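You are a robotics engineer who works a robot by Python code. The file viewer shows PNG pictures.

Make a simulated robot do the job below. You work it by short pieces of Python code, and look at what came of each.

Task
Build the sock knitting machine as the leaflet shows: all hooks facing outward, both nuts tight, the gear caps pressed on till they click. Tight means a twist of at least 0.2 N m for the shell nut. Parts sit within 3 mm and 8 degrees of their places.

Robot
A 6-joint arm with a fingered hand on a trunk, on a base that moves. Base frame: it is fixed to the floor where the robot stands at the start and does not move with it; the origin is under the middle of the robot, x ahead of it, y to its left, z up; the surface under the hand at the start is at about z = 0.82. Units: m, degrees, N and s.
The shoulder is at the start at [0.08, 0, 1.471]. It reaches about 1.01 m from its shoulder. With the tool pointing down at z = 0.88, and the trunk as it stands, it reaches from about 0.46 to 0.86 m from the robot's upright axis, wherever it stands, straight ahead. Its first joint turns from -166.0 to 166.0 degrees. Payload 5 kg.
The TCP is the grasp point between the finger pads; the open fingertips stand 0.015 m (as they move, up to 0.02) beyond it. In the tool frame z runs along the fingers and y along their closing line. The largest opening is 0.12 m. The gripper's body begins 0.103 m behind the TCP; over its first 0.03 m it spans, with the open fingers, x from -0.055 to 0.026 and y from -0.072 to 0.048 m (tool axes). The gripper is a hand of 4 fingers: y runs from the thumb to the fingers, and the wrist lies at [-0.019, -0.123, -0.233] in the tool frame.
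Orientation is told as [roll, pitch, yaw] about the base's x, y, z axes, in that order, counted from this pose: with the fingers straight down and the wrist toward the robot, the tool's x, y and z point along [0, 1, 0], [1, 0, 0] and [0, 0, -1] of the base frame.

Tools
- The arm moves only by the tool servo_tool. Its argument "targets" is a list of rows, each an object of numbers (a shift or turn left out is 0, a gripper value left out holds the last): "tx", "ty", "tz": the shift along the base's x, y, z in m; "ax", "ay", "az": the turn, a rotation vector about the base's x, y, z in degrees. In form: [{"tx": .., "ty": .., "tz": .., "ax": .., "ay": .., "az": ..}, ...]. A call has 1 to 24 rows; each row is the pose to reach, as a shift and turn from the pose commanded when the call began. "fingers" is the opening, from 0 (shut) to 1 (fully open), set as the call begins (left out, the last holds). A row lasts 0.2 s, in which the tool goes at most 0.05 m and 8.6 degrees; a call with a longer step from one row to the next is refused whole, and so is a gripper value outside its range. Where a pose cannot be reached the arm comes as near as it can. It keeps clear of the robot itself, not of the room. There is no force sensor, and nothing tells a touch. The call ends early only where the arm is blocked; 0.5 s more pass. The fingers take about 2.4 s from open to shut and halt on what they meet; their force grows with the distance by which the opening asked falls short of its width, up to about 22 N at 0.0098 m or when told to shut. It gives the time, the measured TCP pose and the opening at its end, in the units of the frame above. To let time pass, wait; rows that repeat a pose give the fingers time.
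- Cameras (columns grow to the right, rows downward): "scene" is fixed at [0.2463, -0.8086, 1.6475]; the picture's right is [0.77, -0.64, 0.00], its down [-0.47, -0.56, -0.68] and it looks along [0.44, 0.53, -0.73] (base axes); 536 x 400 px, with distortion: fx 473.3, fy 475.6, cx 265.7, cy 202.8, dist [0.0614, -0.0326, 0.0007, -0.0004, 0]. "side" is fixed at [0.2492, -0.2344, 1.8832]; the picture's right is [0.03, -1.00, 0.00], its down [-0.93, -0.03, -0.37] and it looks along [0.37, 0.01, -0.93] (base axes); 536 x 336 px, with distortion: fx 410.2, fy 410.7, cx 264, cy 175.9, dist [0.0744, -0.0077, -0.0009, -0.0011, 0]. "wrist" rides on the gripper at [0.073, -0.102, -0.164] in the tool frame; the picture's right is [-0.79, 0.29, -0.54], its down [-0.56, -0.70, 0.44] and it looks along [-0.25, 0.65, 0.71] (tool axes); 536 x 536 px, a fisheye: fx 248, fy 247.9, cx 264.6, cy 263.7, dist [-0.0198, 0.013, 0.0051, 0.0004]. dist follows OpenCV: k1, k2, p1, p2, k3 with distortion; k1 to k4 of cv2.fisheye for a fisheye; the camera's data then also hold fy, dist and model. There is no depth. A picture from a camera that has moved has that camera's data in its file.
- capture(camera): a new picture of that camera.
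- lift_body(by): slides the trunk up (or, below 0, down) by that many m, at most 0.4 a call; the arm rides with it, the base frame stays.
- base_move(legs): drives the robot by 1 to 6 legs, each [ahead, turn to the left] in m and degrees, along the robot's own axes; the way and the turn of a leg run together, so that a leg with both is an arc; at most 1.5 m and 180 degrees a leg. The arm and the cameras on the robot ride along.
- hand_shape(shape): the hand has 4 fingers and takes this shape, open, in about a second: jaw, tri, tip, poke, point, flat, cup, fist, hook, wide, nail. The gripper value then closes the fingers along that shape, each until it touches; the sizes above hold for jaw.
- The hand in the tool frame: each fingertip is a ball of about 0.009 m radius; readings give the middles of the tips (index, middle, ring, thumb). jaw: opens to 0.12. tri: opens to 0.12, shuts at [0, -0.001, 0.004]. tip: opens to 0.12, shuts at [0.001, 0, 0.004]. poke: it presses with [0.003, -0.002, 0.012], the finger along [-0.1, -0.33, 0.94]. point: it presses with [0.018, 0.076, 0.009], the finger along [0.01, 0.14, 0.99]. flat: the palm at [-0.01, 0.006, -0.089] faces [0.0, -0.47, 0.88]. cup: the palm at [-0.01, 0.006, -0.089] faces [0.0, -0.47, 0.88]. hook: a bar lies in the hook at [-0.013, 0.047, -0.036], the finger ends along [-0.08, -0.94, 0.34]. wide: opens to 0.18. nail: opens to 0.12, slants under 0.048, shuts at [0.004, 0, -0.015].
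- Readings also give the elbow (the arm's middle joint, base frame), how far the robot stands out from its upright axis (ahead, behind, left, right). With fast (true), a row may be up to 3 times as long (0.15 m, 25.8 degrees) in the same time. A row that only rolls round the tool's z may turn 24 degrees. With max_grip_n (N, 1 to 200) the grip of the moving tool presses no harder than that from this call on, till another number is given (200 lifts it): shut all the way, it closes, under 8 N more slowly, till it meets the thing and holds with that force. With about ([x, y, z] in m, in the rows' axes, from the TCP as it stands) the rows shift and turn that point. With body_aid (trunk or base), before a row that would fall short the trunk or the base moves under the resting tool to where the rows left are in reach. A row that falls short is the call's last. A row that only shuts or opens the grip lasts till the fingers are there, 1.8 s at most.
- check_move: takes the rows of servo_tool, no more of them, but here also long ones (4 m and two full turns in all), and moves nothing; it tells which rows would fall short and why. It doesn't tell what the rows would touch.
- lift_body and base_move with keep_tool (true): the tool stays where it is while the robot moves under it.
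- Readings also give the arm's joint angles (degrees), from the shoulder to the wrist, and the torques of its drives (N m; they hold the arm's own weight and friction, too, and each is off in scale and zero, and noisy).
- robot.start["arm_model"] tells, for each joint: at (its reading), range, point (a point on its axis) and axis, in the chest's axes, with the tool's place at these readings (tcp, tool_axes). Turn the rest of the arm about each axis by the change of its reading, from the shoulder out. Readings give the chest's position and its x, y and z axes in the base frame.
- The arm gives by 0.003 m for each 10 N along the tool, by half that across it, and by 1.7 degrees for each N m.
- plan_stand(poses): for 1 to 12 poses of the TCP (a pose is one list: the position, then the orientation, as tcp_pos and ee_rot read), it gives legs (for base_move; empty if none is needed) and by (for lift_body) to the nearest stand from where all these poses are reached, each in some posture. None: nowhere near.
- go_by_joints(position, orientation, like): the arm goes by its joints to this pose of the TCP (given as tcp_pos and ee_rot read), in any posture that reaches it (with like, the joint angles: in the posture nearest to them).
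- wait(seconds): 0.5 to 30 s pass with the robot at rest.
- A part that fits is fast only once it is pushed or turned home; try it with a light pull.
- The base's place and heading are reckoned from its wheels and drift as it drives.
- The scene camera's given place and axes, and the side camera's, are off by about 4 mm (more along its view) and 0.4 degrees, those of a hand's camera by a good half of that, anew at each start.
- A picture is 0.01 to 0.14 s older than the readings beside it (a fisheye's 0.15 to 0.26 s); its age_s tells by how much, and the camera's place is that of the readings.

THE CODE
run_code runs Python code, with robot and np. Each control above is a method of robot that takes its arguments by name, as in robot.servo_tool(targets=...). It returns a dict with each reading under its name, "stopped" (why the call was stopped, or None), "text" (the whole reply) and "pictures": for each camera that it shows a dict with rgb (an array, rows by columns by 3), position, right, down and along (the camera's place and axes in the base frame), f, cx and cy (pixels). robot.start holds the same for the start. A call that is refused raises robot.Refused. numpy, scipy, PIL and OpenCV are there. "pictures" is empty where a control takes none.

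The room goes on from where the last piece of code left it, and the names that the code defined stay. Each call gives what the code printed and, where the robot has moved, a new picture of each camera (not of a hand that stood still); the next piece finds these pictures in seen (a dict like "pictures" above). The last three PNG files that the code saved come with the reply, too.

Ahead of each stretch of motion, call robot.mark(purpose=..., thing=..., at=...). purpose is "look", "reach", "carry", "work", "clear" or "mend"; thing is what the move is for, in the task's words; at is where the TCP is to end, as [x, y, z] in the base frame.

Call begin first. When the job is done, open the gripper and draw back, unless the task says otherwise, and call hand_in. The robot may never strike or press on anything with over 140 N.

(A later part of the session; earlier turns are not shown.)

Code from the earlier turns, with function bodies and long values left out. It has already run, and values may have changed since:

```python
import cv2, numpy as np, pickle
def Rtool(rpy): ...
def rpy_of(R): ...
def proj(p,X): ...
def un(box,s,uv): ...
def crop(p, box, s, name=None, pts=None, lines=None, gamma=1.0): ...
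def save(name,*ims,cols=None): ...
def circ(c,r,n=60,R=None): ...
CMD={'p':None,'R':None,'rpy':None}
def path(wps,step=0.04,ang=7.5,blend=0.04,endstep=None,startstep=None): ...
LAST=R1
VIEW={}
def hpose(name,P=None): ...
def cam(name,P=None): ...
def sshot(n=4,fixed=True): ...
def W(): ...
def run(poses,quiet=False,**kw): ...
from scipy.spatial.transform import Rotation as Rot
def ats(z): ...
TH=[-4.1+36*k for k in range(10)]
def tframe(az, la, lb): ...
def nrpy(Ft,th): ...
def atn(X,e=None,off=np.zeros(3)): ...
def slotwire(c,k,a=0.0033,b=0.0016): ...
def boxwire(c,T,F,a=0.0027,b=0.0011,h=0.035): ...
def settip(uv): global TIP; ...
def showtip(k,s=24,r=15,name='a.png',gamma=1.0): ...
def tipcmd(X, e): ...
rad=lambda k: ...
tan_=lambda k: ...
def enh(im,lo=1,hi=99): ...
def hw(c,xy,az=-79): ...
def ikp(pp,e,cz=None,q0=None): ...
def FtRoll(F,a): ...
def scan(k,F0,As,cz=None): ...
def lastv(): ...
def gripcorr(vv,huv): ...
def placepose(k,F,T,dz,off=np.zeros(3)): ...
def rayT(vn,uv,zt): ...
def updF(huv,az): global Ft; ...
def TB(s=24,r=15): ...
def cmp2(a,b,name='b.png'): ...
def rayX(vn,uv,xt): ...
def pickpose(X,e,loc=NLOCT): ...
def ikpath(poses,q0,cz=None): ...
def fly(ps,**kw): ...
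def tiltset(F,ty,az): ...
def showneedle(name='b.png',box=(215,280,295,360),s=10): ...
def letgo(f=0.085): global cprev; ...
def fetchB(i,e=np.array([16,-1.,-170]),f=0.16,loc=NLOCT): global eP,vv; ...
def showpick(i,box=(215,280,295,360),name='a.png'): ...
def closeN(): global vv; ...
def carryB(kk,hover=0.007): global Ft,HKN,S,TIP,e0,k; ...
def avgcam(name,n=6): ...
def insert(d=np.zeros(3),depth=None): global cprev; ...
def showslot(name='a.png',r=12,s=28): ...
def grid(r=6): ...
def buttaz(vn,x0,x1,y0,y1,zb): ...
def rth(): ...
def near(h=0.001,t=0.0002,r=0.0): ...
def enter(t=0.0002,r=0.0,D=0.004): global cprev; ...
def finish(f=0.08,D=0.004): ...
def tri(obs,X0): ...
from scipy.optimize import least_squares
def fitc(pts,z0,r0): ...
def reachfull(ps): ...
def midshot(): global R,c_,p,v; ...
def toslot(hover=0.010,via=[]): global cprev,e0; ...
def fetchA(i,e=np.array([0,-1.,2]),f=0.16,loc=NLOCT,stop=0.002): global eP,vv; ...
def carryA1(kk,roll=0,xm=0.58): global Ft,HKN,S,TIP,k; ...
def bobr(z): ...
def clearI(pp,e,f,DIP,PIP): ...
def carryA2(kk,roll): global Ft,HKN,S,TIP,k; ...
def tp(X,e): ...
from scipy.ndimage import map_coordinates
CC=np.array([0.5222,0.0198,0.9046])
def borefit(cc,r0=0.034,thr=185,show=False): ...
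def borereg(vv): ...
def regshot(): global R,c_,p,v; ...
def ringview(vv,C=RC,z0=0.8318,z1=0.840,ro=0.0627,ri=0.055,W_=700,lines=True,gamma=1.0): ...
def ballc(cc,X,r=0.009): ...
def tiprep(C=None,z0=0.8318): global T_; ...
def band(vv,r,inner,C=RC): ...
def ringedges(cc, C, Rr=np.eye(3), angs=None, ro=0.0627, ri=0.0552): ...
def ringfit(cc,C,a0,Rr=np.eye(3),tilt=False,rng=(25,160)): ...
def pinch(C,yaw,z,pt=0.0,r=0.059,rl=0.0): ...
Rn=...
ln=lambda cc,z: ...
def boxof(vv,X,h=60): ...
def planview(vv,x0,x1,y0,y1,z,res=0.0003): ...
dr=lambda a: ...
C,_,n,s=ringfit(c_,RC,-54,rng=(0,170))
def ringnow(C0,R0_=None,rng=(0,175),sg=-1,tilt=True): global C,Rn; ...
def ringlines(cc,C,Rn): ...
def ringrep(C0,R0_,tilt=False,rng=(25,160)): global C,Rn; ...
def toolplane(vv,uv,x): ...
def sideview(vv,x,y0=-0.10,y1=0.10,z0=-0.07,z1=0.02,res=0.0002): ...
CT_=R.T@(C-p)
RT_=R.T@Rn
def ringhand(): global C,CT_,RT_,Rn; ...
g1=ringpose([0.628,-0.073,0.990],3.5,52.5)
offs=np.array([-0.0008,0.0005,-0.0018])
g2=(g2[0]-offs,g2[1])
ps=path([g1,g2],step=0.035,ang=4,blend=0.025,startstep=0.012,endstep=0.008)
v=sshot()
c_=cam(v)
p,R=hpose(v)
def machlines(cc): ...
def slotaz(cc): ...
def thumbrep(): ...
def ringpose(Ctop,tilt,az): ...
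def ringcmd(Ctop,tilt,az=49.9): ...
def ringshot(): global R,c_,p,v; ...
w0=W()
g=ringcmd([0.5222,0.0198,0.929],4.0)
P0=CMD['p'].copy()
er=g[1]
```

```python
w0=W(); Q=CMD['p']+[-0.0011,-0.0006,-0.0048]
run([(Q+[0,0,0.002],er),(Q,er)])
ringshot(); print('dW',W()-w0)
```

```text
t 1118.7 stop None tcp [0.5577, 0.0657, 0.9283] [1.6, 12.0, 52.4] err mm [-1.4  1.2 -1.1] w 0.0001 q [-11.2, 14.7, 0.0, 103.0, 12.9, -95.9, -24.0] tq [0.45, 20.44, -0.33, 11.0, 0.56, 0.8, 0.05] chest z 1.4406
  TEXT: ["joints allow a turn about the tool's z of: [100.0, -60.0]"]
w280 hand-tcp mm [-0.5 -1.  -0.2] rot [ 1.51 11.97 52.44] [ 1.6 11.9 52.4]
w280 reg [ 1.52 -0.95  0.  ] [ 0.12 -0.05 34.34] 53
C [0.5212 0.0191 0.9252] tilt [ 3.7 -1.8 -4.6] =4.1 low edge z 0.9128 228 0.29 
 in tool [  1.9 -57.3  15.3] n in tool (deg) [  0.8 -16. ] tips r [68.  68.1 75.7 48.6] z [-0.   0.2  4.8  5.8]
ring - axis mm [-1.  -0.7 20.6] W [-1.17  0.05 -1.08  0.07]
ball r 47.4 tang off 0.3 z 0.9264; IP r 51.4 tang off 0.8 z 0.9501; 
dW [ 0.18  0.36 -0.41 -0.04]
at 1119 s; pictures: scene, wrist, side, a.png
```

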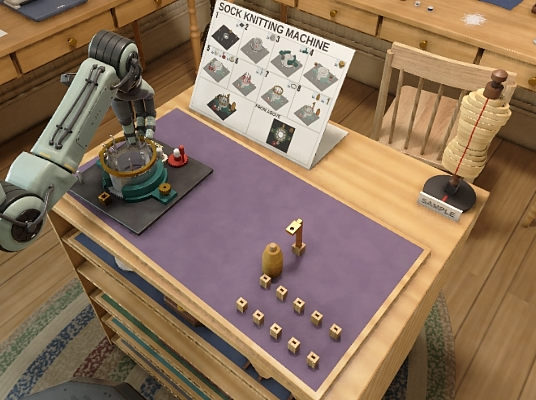

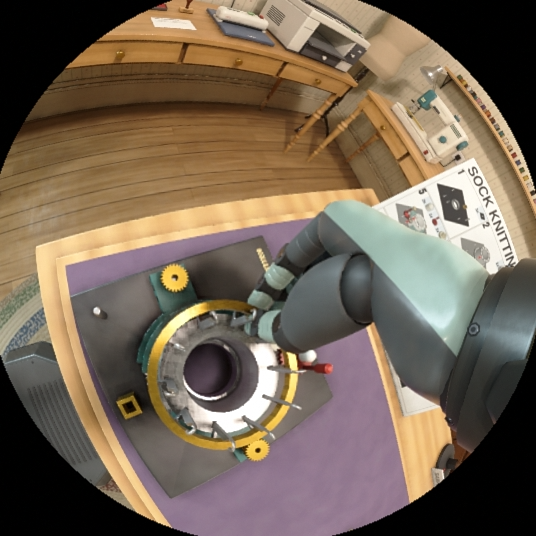

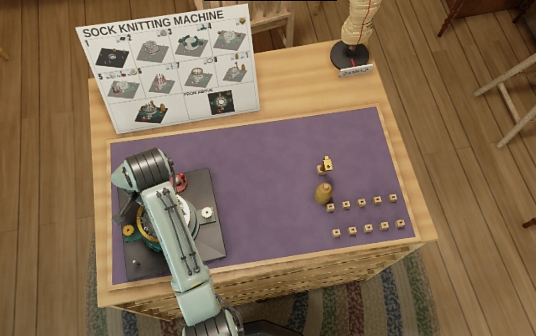

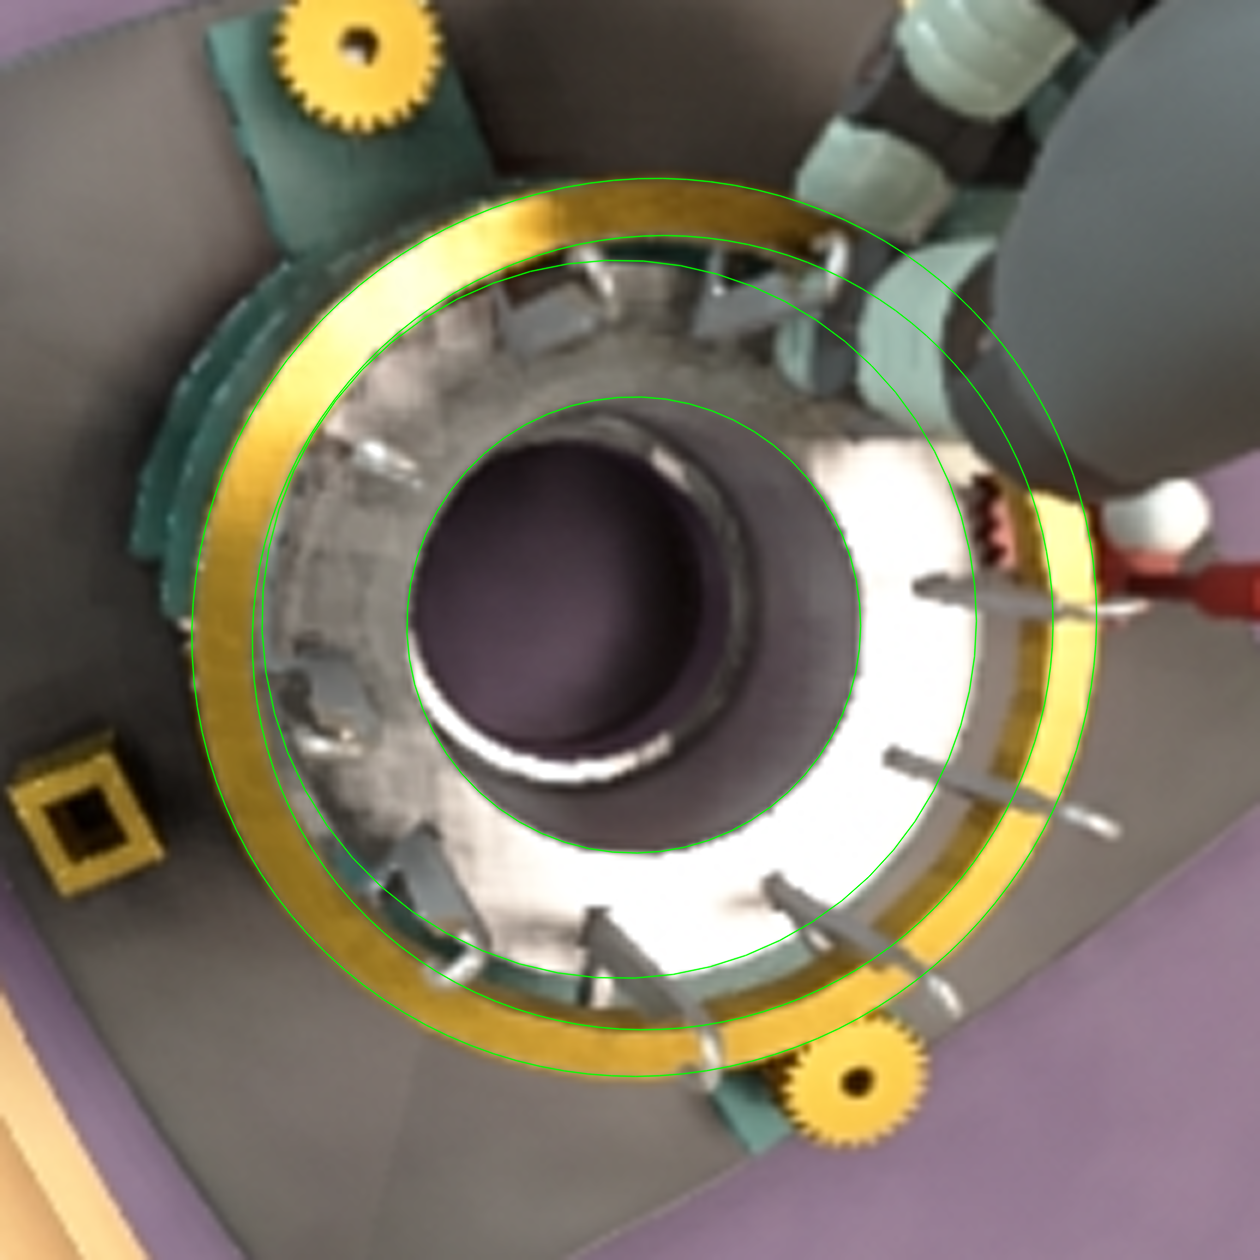

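```python
w0=W(); Q=CMD['p']+[0.0003,0.0001,-0.002]
run([(Q,er)],quiet=True); print('dW',W()-w0)
robot.mark(purpose='clear',thing='ring',at=(Q+[0,0,0.06]).round(3).tolist())
run([(Q,er),(Q+0.0005*dr(50),er),(Q+0.001*dr(50),er)],fingers=0.105)
v=sshot(); borereg(v); c_=cam(v); p,R=hpose(v); print(LAST['fingertips'],LAST['grip_width'],'dW',W()-w0)
C,Rn,n,s=ringfit(c_,np.array([0.5222,0.0198,0.920]),52,tilt=True,rng=(20,300)); print(C,np.degrees(Rot.from_matrix(Rn).as_rotvec()).round(1),n,s,((C-CC)*1000).round(1)); thumbrep()
save('a.png',crop(c_,(115,270,325,480),6,lines=ringlines(c_,C,Rn)[:2]+machlines(c_)[:2]))
```

```text
dW [ 0.35  0.4  -1.57  0.  ]
t 1121.5 stop None tcp [0.5594, 0.0656, 0.927] [1.6, 12.1, 52.4] err mm [-0.6  0.2 -0.4] w 0.0153 q [-11.3, 14.9, 0.0, 102.3, 12.8, -95.5, -24.1] tq [-0.13, 19.85, -0.43, 9.76, 0.45, 0.71, 0.07] chest z 1.4407
  TEXT: ["joints allow a turn about the tool's z of: [100.0, -60.0]"]
w281 hand-tcp mm [-0.8 -0.4 -2.1] rot [ 1.52 12.26 52.51] [ 1.6 12.1 52.4]
w281 reg [ 1.   -0.15  0.  ] [ 0.12 -0.05 34.44] 45
[[0.0078, 0.0147, 0.0038], [-0.0138, 0.0152, 0.0036], [-0.0357, 0.0163, -0.0003], [-0.0001, -0.0161, 0.0034]] 0.0153 dW [ 0.26  0.23 -2.38  0.07]
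[0.5223 0.0189 0.9213] [-0.2 -1.  -0. ] 225 0.00027461960156542235 [ 0.1 -0.9 16.7]
ball r 42.9 tang off -0.5 z 0.9267; IP r 52.8 tang off 0.4 z 0.9485;
at 1122 s; pictures: scene, wrist, side, a.png
```

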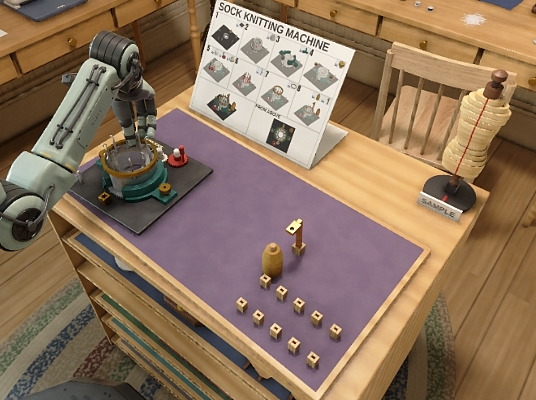

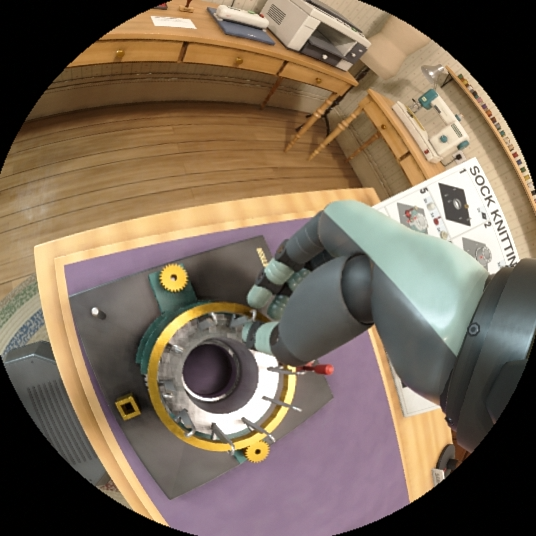

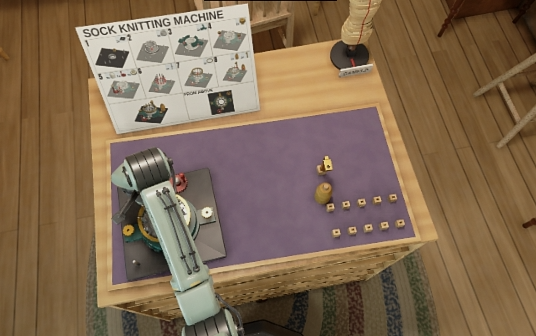

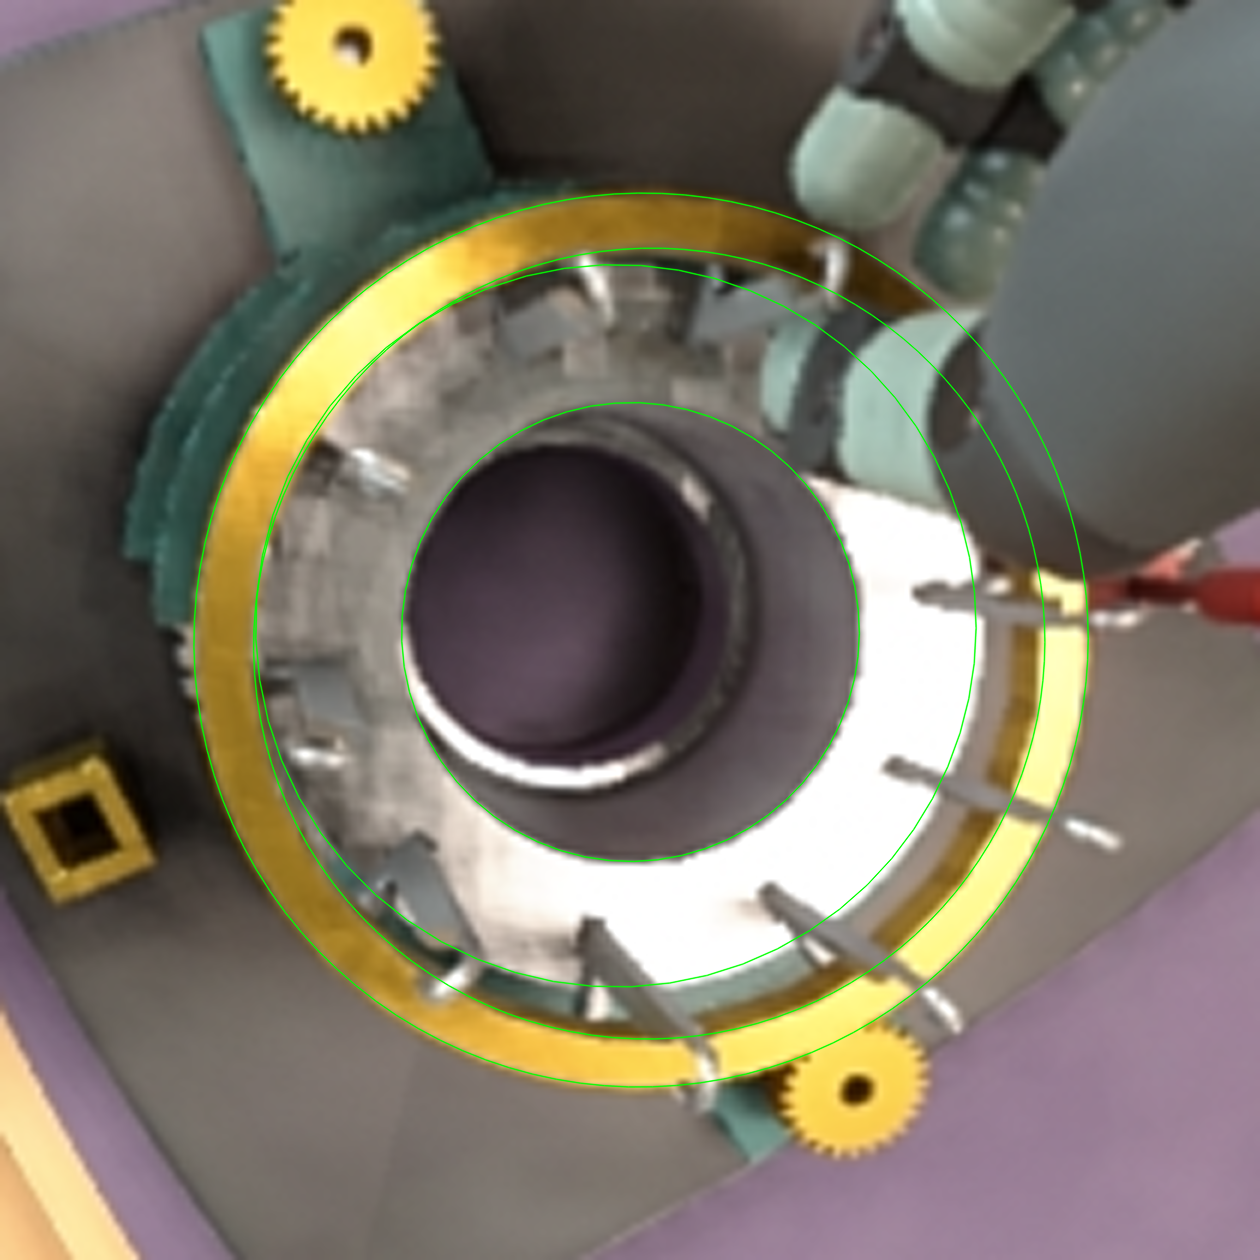

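```python
Q=CMD['p'].copy(); cprev=c_
run([(Q+[0,0,h]+s*dr(50),er) for h,s in ((0.004,0),(0.012,0.0005),(0.024,0.0015),(0.038,0.002),(0.052,0.002),(0.060,0.002))])
v=sshot(); borereg(v); c_=cam(v); p,R=hpose(v); print('dW',W()-w0)
C,Rn,n,s=ringfit(c_,np.array([0.5222,0.0198,0.921]),52,tilt=True,rng=(0,360)); print(C,np.degrees(Rot.from_matrix(Rn).as_rotvec()).round(1),n,s,((C-CC)*1000).round(1))
save('a.png',crop(c_,(125,290,285,450),8,lines=ringlines(c_,C,Rn)[:2]+machlines(c_)[:2]))
sc_=avgcam('scene',6); save('b.png',crop(sc_,(70,105,200,215),10))
```

```text
t 1123.5 stop None tcp [0.5588, 0.0662, 0.9856] [1.5, 11.9, 52.5] err mm [-2.5 -0.7 -1.8] w 0.0153 q [-11.4, 18.5, 0.0, 108.0, 13.0, -104.3, -21.9] tq [1.05, 20.76, -0.09, 9.24, 0.5, 0.68, 0.01] chest z 1.4406
  TEXT: ["joints allow a turn about the tool's z of: [80.0, -40.0]"]
w282 hand-tcp mm [ 1.  -0.1 -0.6] rot [ 1.42 12.1  52.49] [ 1.5 12.  52.5]
w282 reg [1.56 0.67 0.  ] [ 0.12 -0.05 33.89] 68
dW [ 0.21 -0.01 -1.92  0.07]
[0.5225 0.0189 0.9207] [-1.7 -2.   0. ] 205 0.00030016479432779083 [ 0.3 -0.9 16.1]
at 1124 s; pictures: scene, wrist, side, a.png, b.png
```

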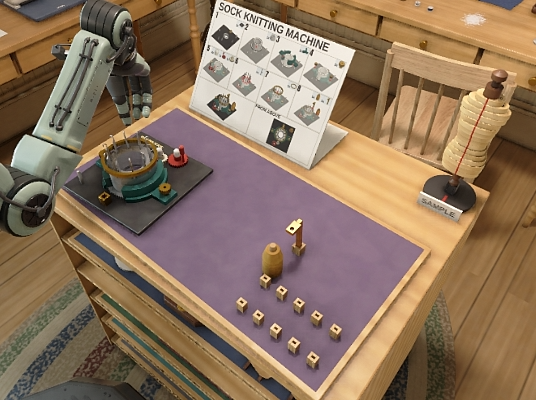

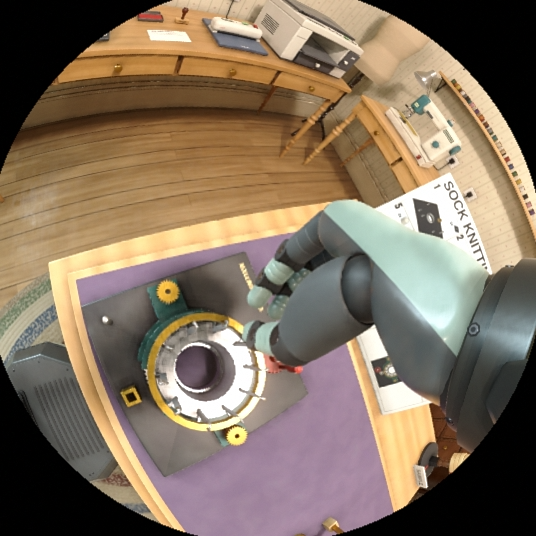

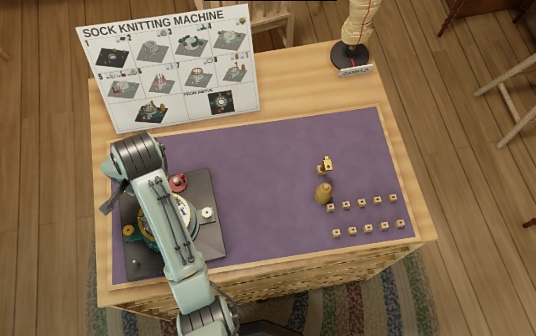

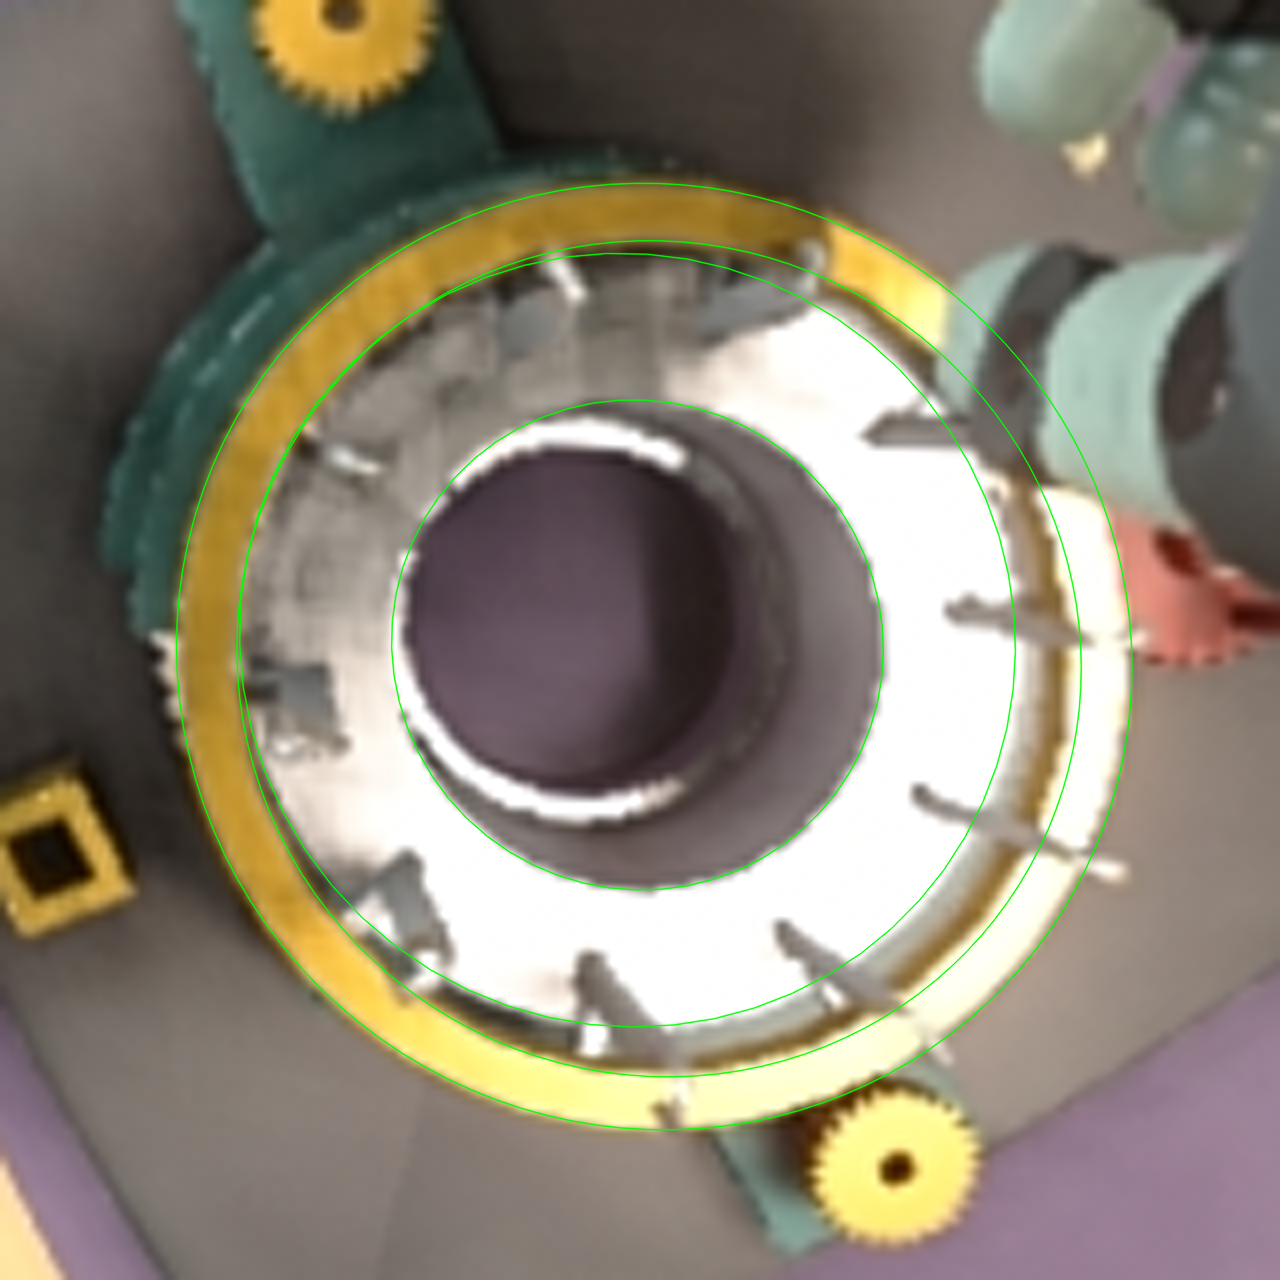

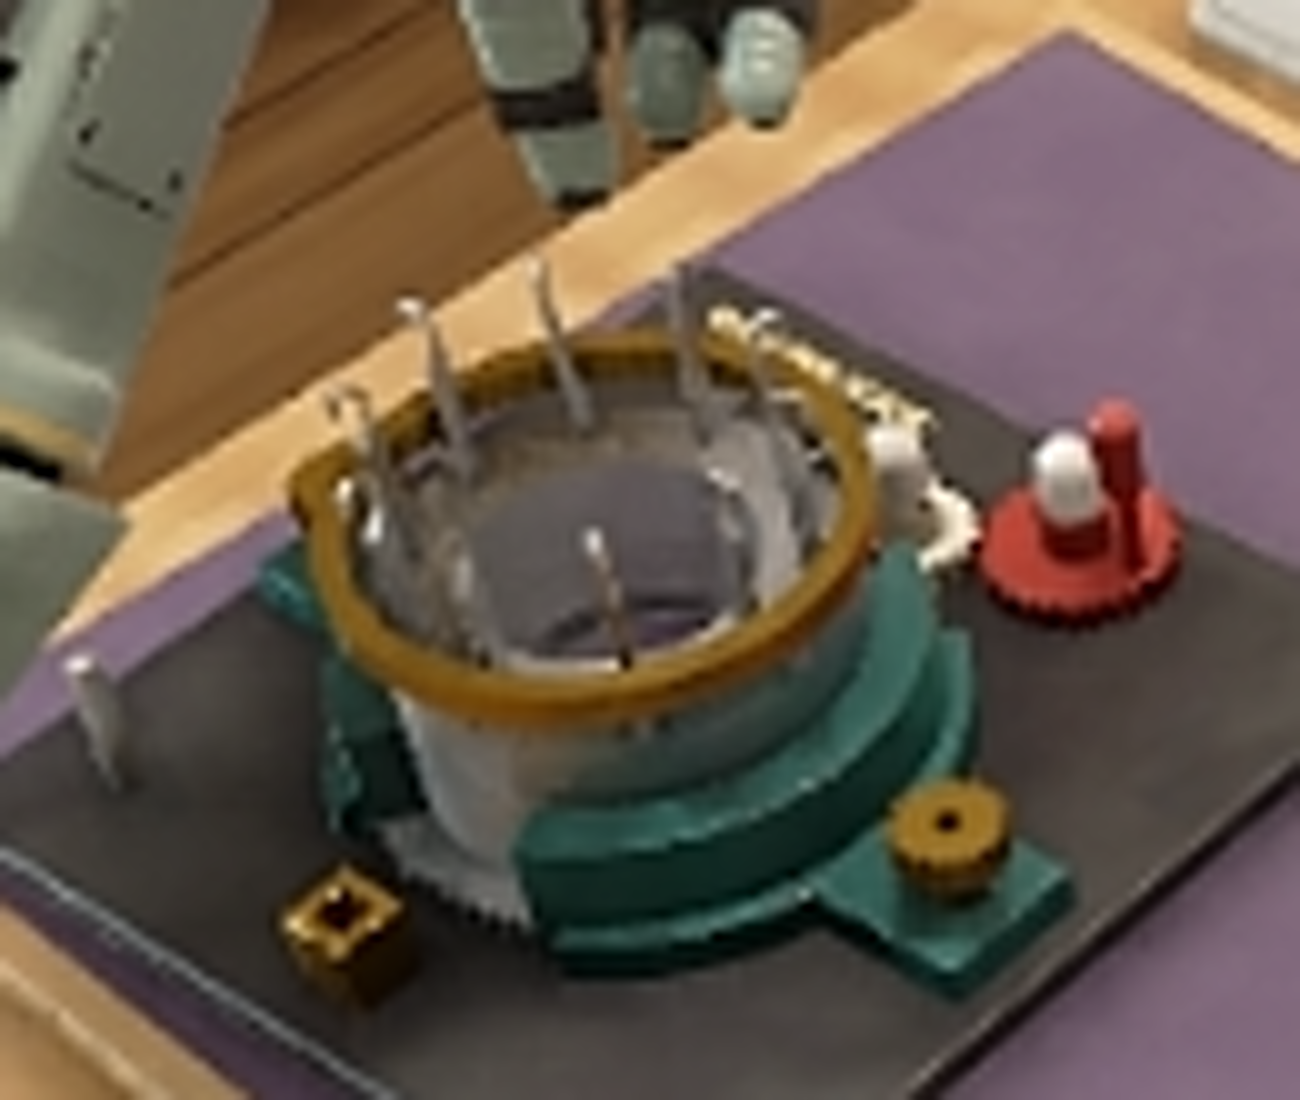

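```python
def nearviews(X,n=14,lo=20,hi=515):
    L=[]
    for vv in VIEW:
        if vv[0]=='w' and vv[1:].isdigit():
            try:
                cc=cam(vv); d=np.array(cc['position'])-X; u=proj(cc,X[None])[0]
                if np.hypot(*(u-[265,264]))<255: L.append((round(float(np.linalg.norm(d)),3),vv,u.round().astype(int).tolist(),'az %.0f el %.0f'%(np.degrees(np.arctan2(d[1],d[0])),np.degrees(np.arctan2(d[2],np.hypot(*d[:2]))))))
            except Exception as ex: pass
    L.sort(); return L[:n]
for l in nearviews(np.array([0.675,-0.38,0.90]),45): print(l)
```

```text
(0.141, 'w3', [151, 371], 'az 124 el 81')
(0.17, 'w4', [145, 375], 'az 122 el 83')
(0.198, 'w151', [67, 128], 'az 144 el 34')
(0.198, 'w206', [276, 445], 'az -76 el 62')
(0.199, 'w152', [70, 128], 'az 143 el 34')
(0.2, 'w153', [74, 133], 'az 142 el 35')
(0.22, 'w150', [67, 163], 'az 143 el 41')
(0.221, 'w255', [351, 502], 'az 92 el 33')
(0.241, 'w2', [133, 381], 'az 110 el 86')
(0.244, 'w249', [397, 464], 'az 86 el 24')
(0.245, 'w248', [394, 464], 'az 86 el 25')
(0.246, 'w250', [394, 463], 'az 87 el 25')
(0.247, 'w247', [385, 462], 'az 86 el 30')
(0.25, 'w213', [202, 197], 'az -170 el 42')
(0.25, 'w251', [382, 462], 'az 87 el 27')
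(0.253, 'w220', [166, 176], 'az -157 el 41')
(0.258, 'w256', [411, 461], 'az 64 el 25')
(0.258, 'w259', [414, 461], 'az 64 el 24')
(0.264, 'w231', [132, 158], 'az -146 el 39')
(0.264, 'w260', [402, 461], 'az 64 el 26')
(0.264, 'w261', [402, 461], 'az 64 el 26')
(0.275, 'w238', [262, 241], 'az 179 el 44')
(0.299, 'w63', [249, 130], 'az -124 el 22')
(0.308, 'w62', [239, 144], 'az -124 el 26')
(0.31, 'w172', [259, 182], 'az -178 el 32')
(0.311, 'w173', [257, 183], 'az -178 el 32')
(0.319, 'w163', [285, 201], 'az 173 el 32')
(0.319, 'w164', [286, 202], 'az 173 el 32')
(0.322, 'w263', [423, 288], 'az 77 el 16')
(0.327, 'w262', [412, 294], 'az 77 el 19')
(0.329, 'w246', [340, 408], 'az 99 el 40')
(0.341, 'w165', [268, 219], 'az 173 el 37')
(0.344, 'w162', [268, 222], 'az 173 el 38')
(0.349, 'w64', [211, 186], 'az -124 el 38')
(0.38, 'w32', [441, 413], 'az 117 el 24')
(0.39, 'w264', [402, 247], 'az 87 el 17')
(0.392, 'w31', [423, 420], 'az 116 el 22')
(0.395, 'w214', [323, 377], 'az 139 el 41')
(0.41, 'w239', [310, 271], 'az 126 el 42')
(0.41, 'w97', [393, 277], 'az 81 el 21')
(0.411, 'w98', [393, 277], 'az 81 el 21')
(0.414, 'w200', [244, 224], 'az 130 el 42')
(0.414, 'w221', [323, 334], 'az 134 el 39')
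(0.418, 'w96', [383, 282], 'az 81 el 23')
(0.419, 'w207', [320, 278], 'az 120 el 42')
at 1124 s; pictures: none, as the robot has not moved
```

```python
def autobox(vv,pts,m=8):
    u=proj(cam(vv),np.array(pts)); lo=np.maximum(np.floor(u.min(0))-m,0).astype(int); hi=np.minimum(np.ceil(u.max(0))+m,535).astype(int); return (lo[0],lo[1],hi[0],hi[1])
MP=[[x,y,z] for x in (0.645,0.70) for y in (-0.395,-0.365) for z in (0.8318,0.937)]
MB={}; ims=[]
for vv in ('w3','w206','w151','w213','w247','w63'):
    b=autobox(vv,MP,4); s=int(620/max(b[2]-b[0],b[3]-b[1])); MB[vv]=(b,s); im=np.zeros((620,620,3),np.uint8); q=np.array(crop(cam(vv),b,s)); im[:q.shape[0],:q.shape[1]]=q; ims.append(im); print(vv,b,s)
save('a.png',*ims,cols=3)
```

```text
w3 (np.int64(113), np.int64(295), np.int64(207), np.int64(445)) 4
w206 (np.int64(215), np.int64(394), np.int64(341), np.int64(495)) 4
w151 (np.int64(27), np.int64(58), np.int64(123), np.int64(226)) 3
w213 (np.int64(153), np.int64(148), np.int64(246), np.int64(263)) 5
w247 (np.int64(308), np.int64(428), np.int64(436), np.int64(506)) 4
w63 (np.int64(195), np.int64(86), np.int64(293), np.int64(185)) 6
at 1124 s; pictures: a.png
```

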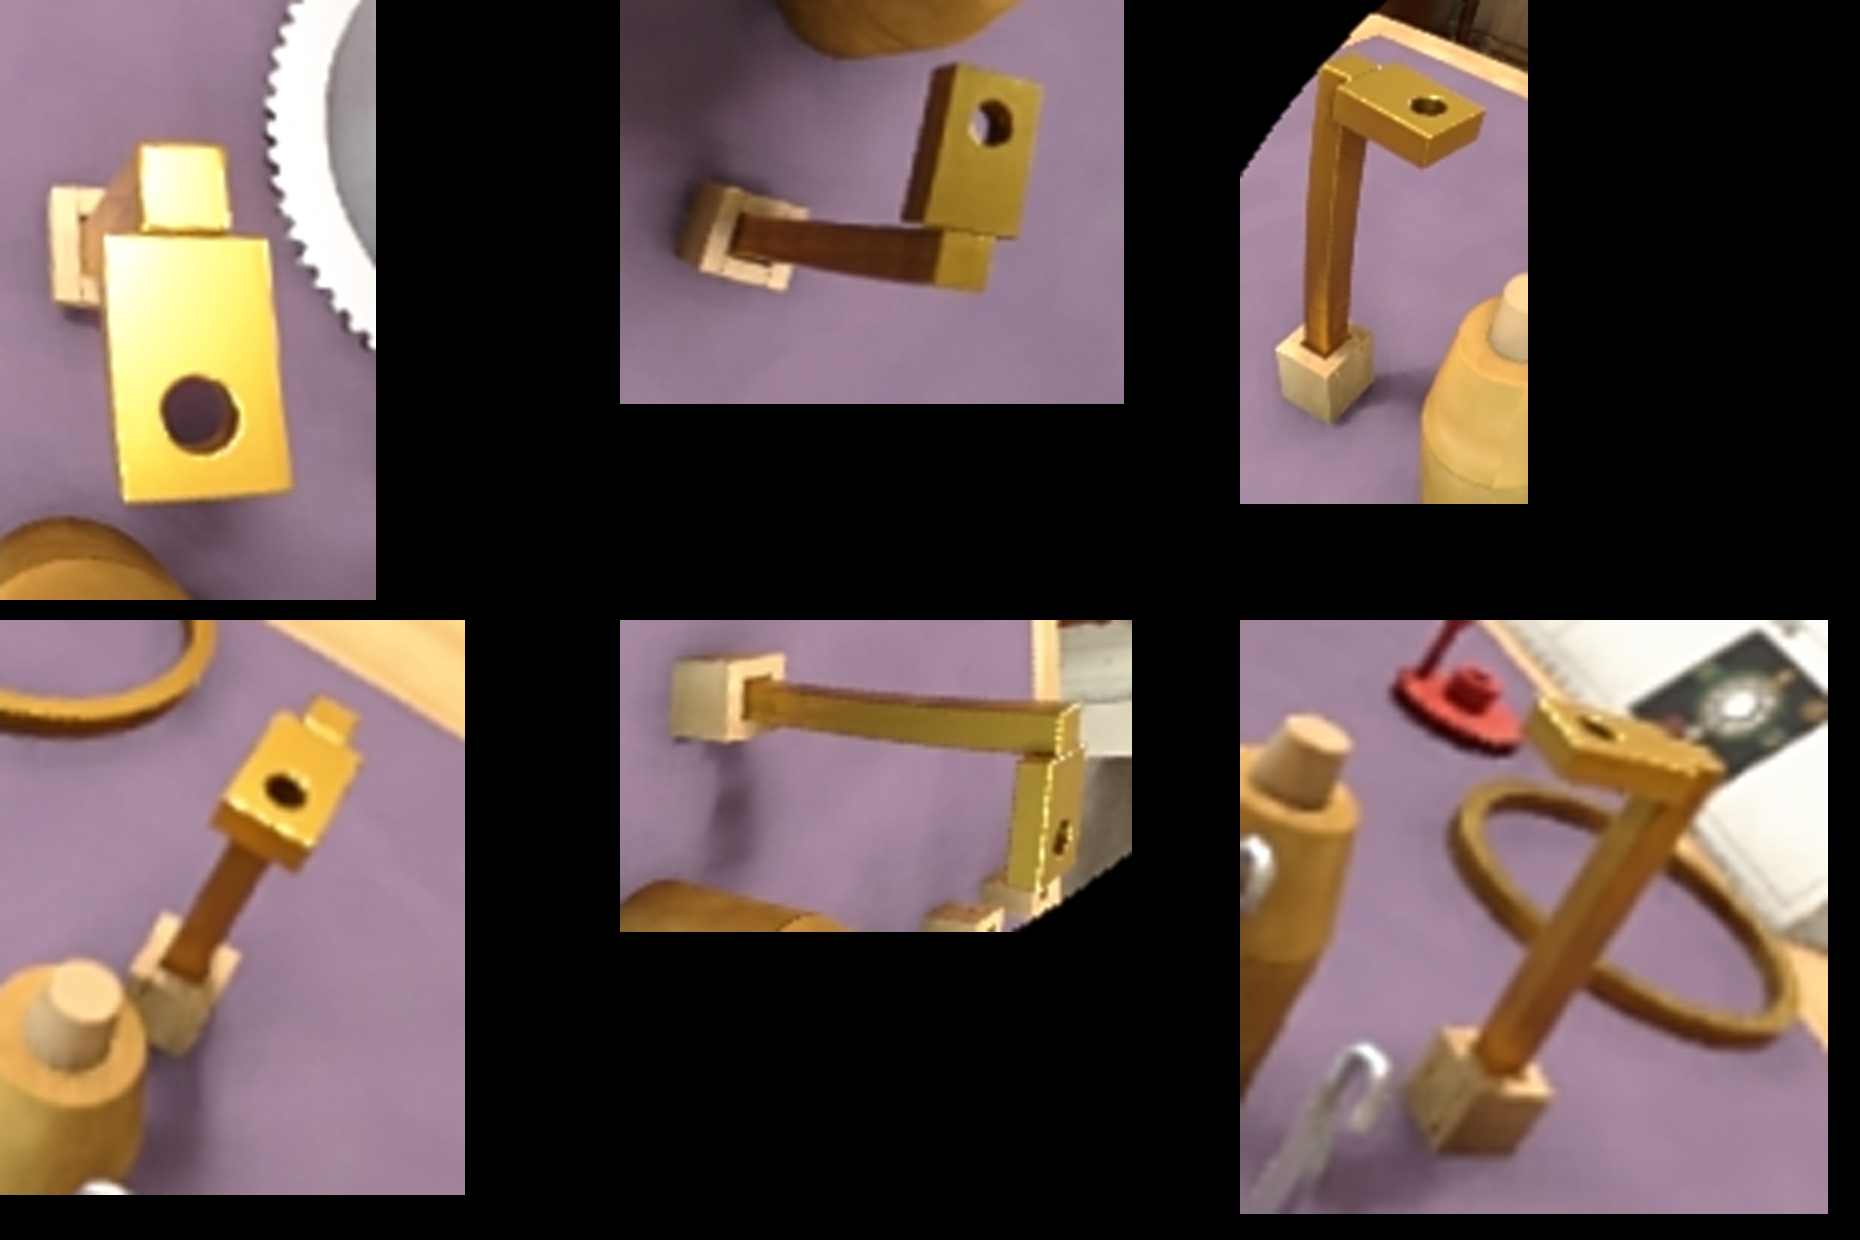

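```python
def mpt(x,key):
    X0,Y0,Z0,az,a,L,b,t,h,zh=x[:10]; s=dr(az); w=dr(az+90); O=np.array([X0,Y0,Z0]); kind,ss,ww=key
    if kind=='post': return O+ss*a*s+ww*a*w
    if kind=='pl': return O+(L if ss>0 else a)*s+ww*b*w
    if kind=='pb': return O+(L if ss>0 else a)*s+ww*b*w-[0,0,t]
    if kind=='ho': return np.r_[O[:2],zh]+ss*h*s+ww*h*w
    if kind=='hb': return np.r_[O[:2],0.8318]+ss*h*s+ww*h*w
org={'w3':(0,0),'w206':(620,0),'w151':(1240,0),'w213':(0,620),'w247':(620,620)}
MO={'w3':[(('post',-1,-1),(141,145)),(('post',-1,1),(222,145)),(('pl',-1,-1),(104,236)),(('pl',-1,1),(269,238)),(('pl',1,-1),(124,502)),(('pl',1,1),(292,489)),(('ho',-1,-1),(51,187)),(('ho',1,-1),(56,301))],
'w206':[(('pl',1,1),(955,63)),(('pl',1,-1),(1043,82)),(('pl',-1,1),(925,222)),(('pl',-1,-1),(1018,239)),(('post',-1,1),(935,284)),(('post',-1,-1),(986,292)),(('pb',1,1),(932,68)),(('pb',-1,1),(902,218)),(('ho',1,1),(721,187)),(('ho',-1,1),(701,273)),(('ho',-1,-1),(784,290)),(('ho',1,-1),(807,211))],
'w151':[(('pl',1,-1),(1424,143)),(('pl',1,1),(1485,110)),(('pb',1,-1),(1424,168)),(('post',-1,-1),(1321,68)),(('pl',-1,-1),(1338,90)),(('ho',1,-1),(1329,364)),(('ho',-1,-1),(1276,343)),(('ho',1,1),(1374,338)),(('hb',1,-1),(1331,421))],
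'w213':[(('pl',1,-1),(223,805)),(('pl',1,1),(305,846)),(('pl',-1,-1),(281,713)),(('pl',-1,1),(362,755)),(('post',-1,-1),(321,696)),(('post',-1,1),(360,714)),(('pb',1,-1),(212,826)),(('pb',1,1),(292,870))],
'w247':[(('post',-1,-1),(1057,712)),(('post',-1,1),(1079,704)),(('pl',1,-1),(1038,891)),(('pb',1,-1),(1008,884)),(('pl',-1,-1),(1049,765)),(('pb',-1,-1),(1017,760)),(('ho',-1,-1),(726,663)),(('ho',1,-1),(724,742))]}
cams={vv:cam(vv) for vv in MO}
def f(x):
    r=[]
    for i,vv in enumerate(MO):
        d=x[13+3*i:16+3*i]; b,s=MB[vv]
        for key,uv in MO[vv]:
            X=mpt(x,key)+d
            if key[0] in('ho','hb'): X=X+np.r_[x[10:12],0]
            r+=list((proj(cams[vv],X[None])[0]-un(b,s,(uv[0]-org[vv][0],uv[1]-org[vv][1])))/0.5)
        r+=list(d/0.001)
    return np.array(r+[x[12]])
r=least_squares(f,np.r_[0.686,-0.378,0.935,190,0.005,0.035,0.01,0.008,0.011,0.852,np.zeros(18)],x_scale=[.001]*3+[1]+[.001]*24); MX=r.x
print('top',MX[:3].round(4),'az',MX[3].round(1),'a,L,b,t,h',(MX[4:9]*1000).round(2),'holder top',MX[9].round(4),'holder off',(MX[10:12]*1000).round(2),'rms',r.fun.std().round(2)); print((MX[13:].reshape(-1,3)*1000).round(1))
SK=np.array([0.4338,-0.0043,0.867]); BPn=np.array([0.4194,0.0868,0.884])
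for l in nearviews(SK,14): print(l)
print()
for l in nearviews(BPn,14): print(l)
```

```text
top [ 0.683  -0.3779  0.9336] az 190.7 a,L,b,t,h [ 4.84 32.47  8.78  7.64 10.36] holder top 0.8509 holder off [5.87 0.94] rms 2.05
[[ 1.6  0.6  0.1]
 [-1.  -0.1  1.1]
 [ 1.2 -2.5 -2.1]
 [-0.5  0.7  0.4]
 [-1.3  1.3  0.3]]
(0.172, 'w49', [91, 354], 'az -113 el 82')
(0.172, 'w50', [92, 354], 'az -117 el 82')
(0.173, 'w55', [110, 365], 'az -132 el 84')
(0.173, 'w59', [127, 428], 'az 43 el 81')
(0.174, 'w47', [91, 355], 'az -113 el 82')
(0.174, 'w60', [127, 430], 'az 49 el 82')
(0.178, 'w34', [96, 350], 'az -91 el 76')
(0.185, 'w58', [195, 475], 'az 37 el 65')
(0.187, 'w57', [199, 476], 'az 37 el 65')
(0.188, 'w48', [192, 471], 'az 40 el 66')
(0.189, 'w53', [199, 474], 'az 39 el 64')
(0.189, 'w54', [199, 475], 'az 38 el 64')
(0.189, 'w56', [198, 474], 'az 38 el 64')
(0.19, 'w33', [98, 353], 'az -90 el 77')

(0.156, 'w126', [309, 392], 'az 174 el 48')
(0.157, 'w125', [313, 395], 'az 170 el 47')
(0.164, 'w116', [299, 390], 'az 177 el 55')
(0.164, 'w28', [254, 416], 'az 117 el 54')
(0.165, 'w117', [298, 390], 'az 177 el 55')
(0.166, 'w66', [174, 352], 'az -148 el 73')
(0.167, 'w113', [312, 363], 'az -173 el 57')
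(0.168, 'w114', [307, 381], 'az 174 el 52')
(0.168, 'w118', [294, 392], 'az 177 el 56')
(0.168, 'w119', [294, 392], 'az 177 el 56')
(0.168, 'w120', [294, 392], 'az 177 el 56')
(0.168, 'w121', [294, 392], 'az 177 el 56')
(0.169, 'w115', [311, 386], 'az 172 el 51')
(0.172, 'w129', [351, 374], 'az 151 el 37')
at 1124 s; pictures: none, as the robot has not moved
```

```python
def mframe(az,lean,side): return Rot.from_euler('ZYX',[az,lean,side],degrees=True).as_matrix()
def mpt(x,key):
    X0,Y0,Z0,az,a,L,b,t,h,zh,hx,hy,haz,lean,side=x[:15]; F_=mframe(az,lean,side); O=np.array([X0,Y0,Z0]); kind,ss,ww=key
    if kind=='post': return O+F_@[ss*a,ww*a,0]
    if kind=='pl': return O+F_@[L if ss>0 else a,ww*b,0]
    if kind=='pb': return O+F_@[L if ss>0 else a,ww*b,-t]
    return np.array([hx,hy,zh if kind=='ho' else 0.8318])+ss*h*dr(haz)+ww*h*dr(haz+90)
def f(x):
    r=[]
    for i,vv in enumerate(MO):
        d=x[15+3*i:18+3*i]; b,s=MB[vv]
        for key,uv in MO[vv]: r+=list((proj(cams[vv],(mpt(x,key)+d)[None])[0]-un(b,s,(uv[0]-org[vv][0],uv[1]-org[vv][1])))/0.5)
        r+=list(d/0.001)
    return np.array(r)
r=least_squares(f,np.r_[0.683,-0.378,0.934,190,0.005,0.033,0.009,0.008,0.0105,0.851,0.689,-0.377,190,4,0,np.zeros(15)],x_scale=[.001]*3+[1]+[.001]*8+[1]*3+[.001]*15); MX=r.x
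print('top',MX[:3].round(4),'az',MX[3].round(1),'a,L,b,t,h',(MX[4:9]*1000).round(2),'holder top',MX[9].round(4),'holder',MX[10:13].round(4),'lean',MX[13:15].round(2),'rms',r.fun.std().round(2)); print((MX[15:].reshape(-1,3)*1000).round(1).tolist())
FM=mframe(MX[3],MX[13],MX[14]); print('axis at holder mid',MX[:3]+FM[:,2]*(0.843-MX[2])/FM[2,2])
SB={}; ims=[]
for vv in ('w49','w59','w58','w280','w281','w282'):
    b=autobox(vv,[SK+[i*0.013,j*0.013,z] for i in (-1,1) for j in (-1,1) for z in (0,-0.022)],3); s=int(480/max(b[2]-b[0],b[3]-b[1])); SB[vv]=(b,s); im=np.zeros((480,480,3),np.uint8); q=np.array(crop(cam(vv),b,s,gamma=0.7)); im[:q.shape[0],:q.shape[1]]=q; ims.append(im)
save('a.png',*ims,cols=3)
PB={}; ims=[]
for vv in ('w126','w116','w28','w66','w281','w245'):
    b=autobox(vv,[BPn+[i*0.006,j*0.006,z] for i in (-1,1) for j in (-1,1) for z in (0.002,-0.04)],3); s=int(480/max(b[2]-b[0],b[3]-b[1])); PB[vv]=(b,s); im=np.zeros((480,480,3),np.uint8); q=np.array(crop(cam(vv),b,s)); im[:q.shape[0],:q.shape[1]]=q; ims.append(im)
save('b.png',*ims,cols=3)
```

```text
top [ 0.6829 -0.378   0.9348] az 190.8 a,L,b,t,h [ 4.81 32.37  8.77  6.62 10.3 ] holder top 0.8512 holder [  0.689   -0.3768 192.2819] lean [4.6  1.96] rms 1.55
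[[1.4, 0.7, 0.3], [-1.0, -0.7, 1.7], [0.8, -2.3, -1.8], [0.1, 1.0, -0.3], [-1.4, 1.5, -0.1]]
axis at holder mid [ 0.6907 -0.3797  0.843 ]
at 1124 s; pictures: a.png, b.png
```

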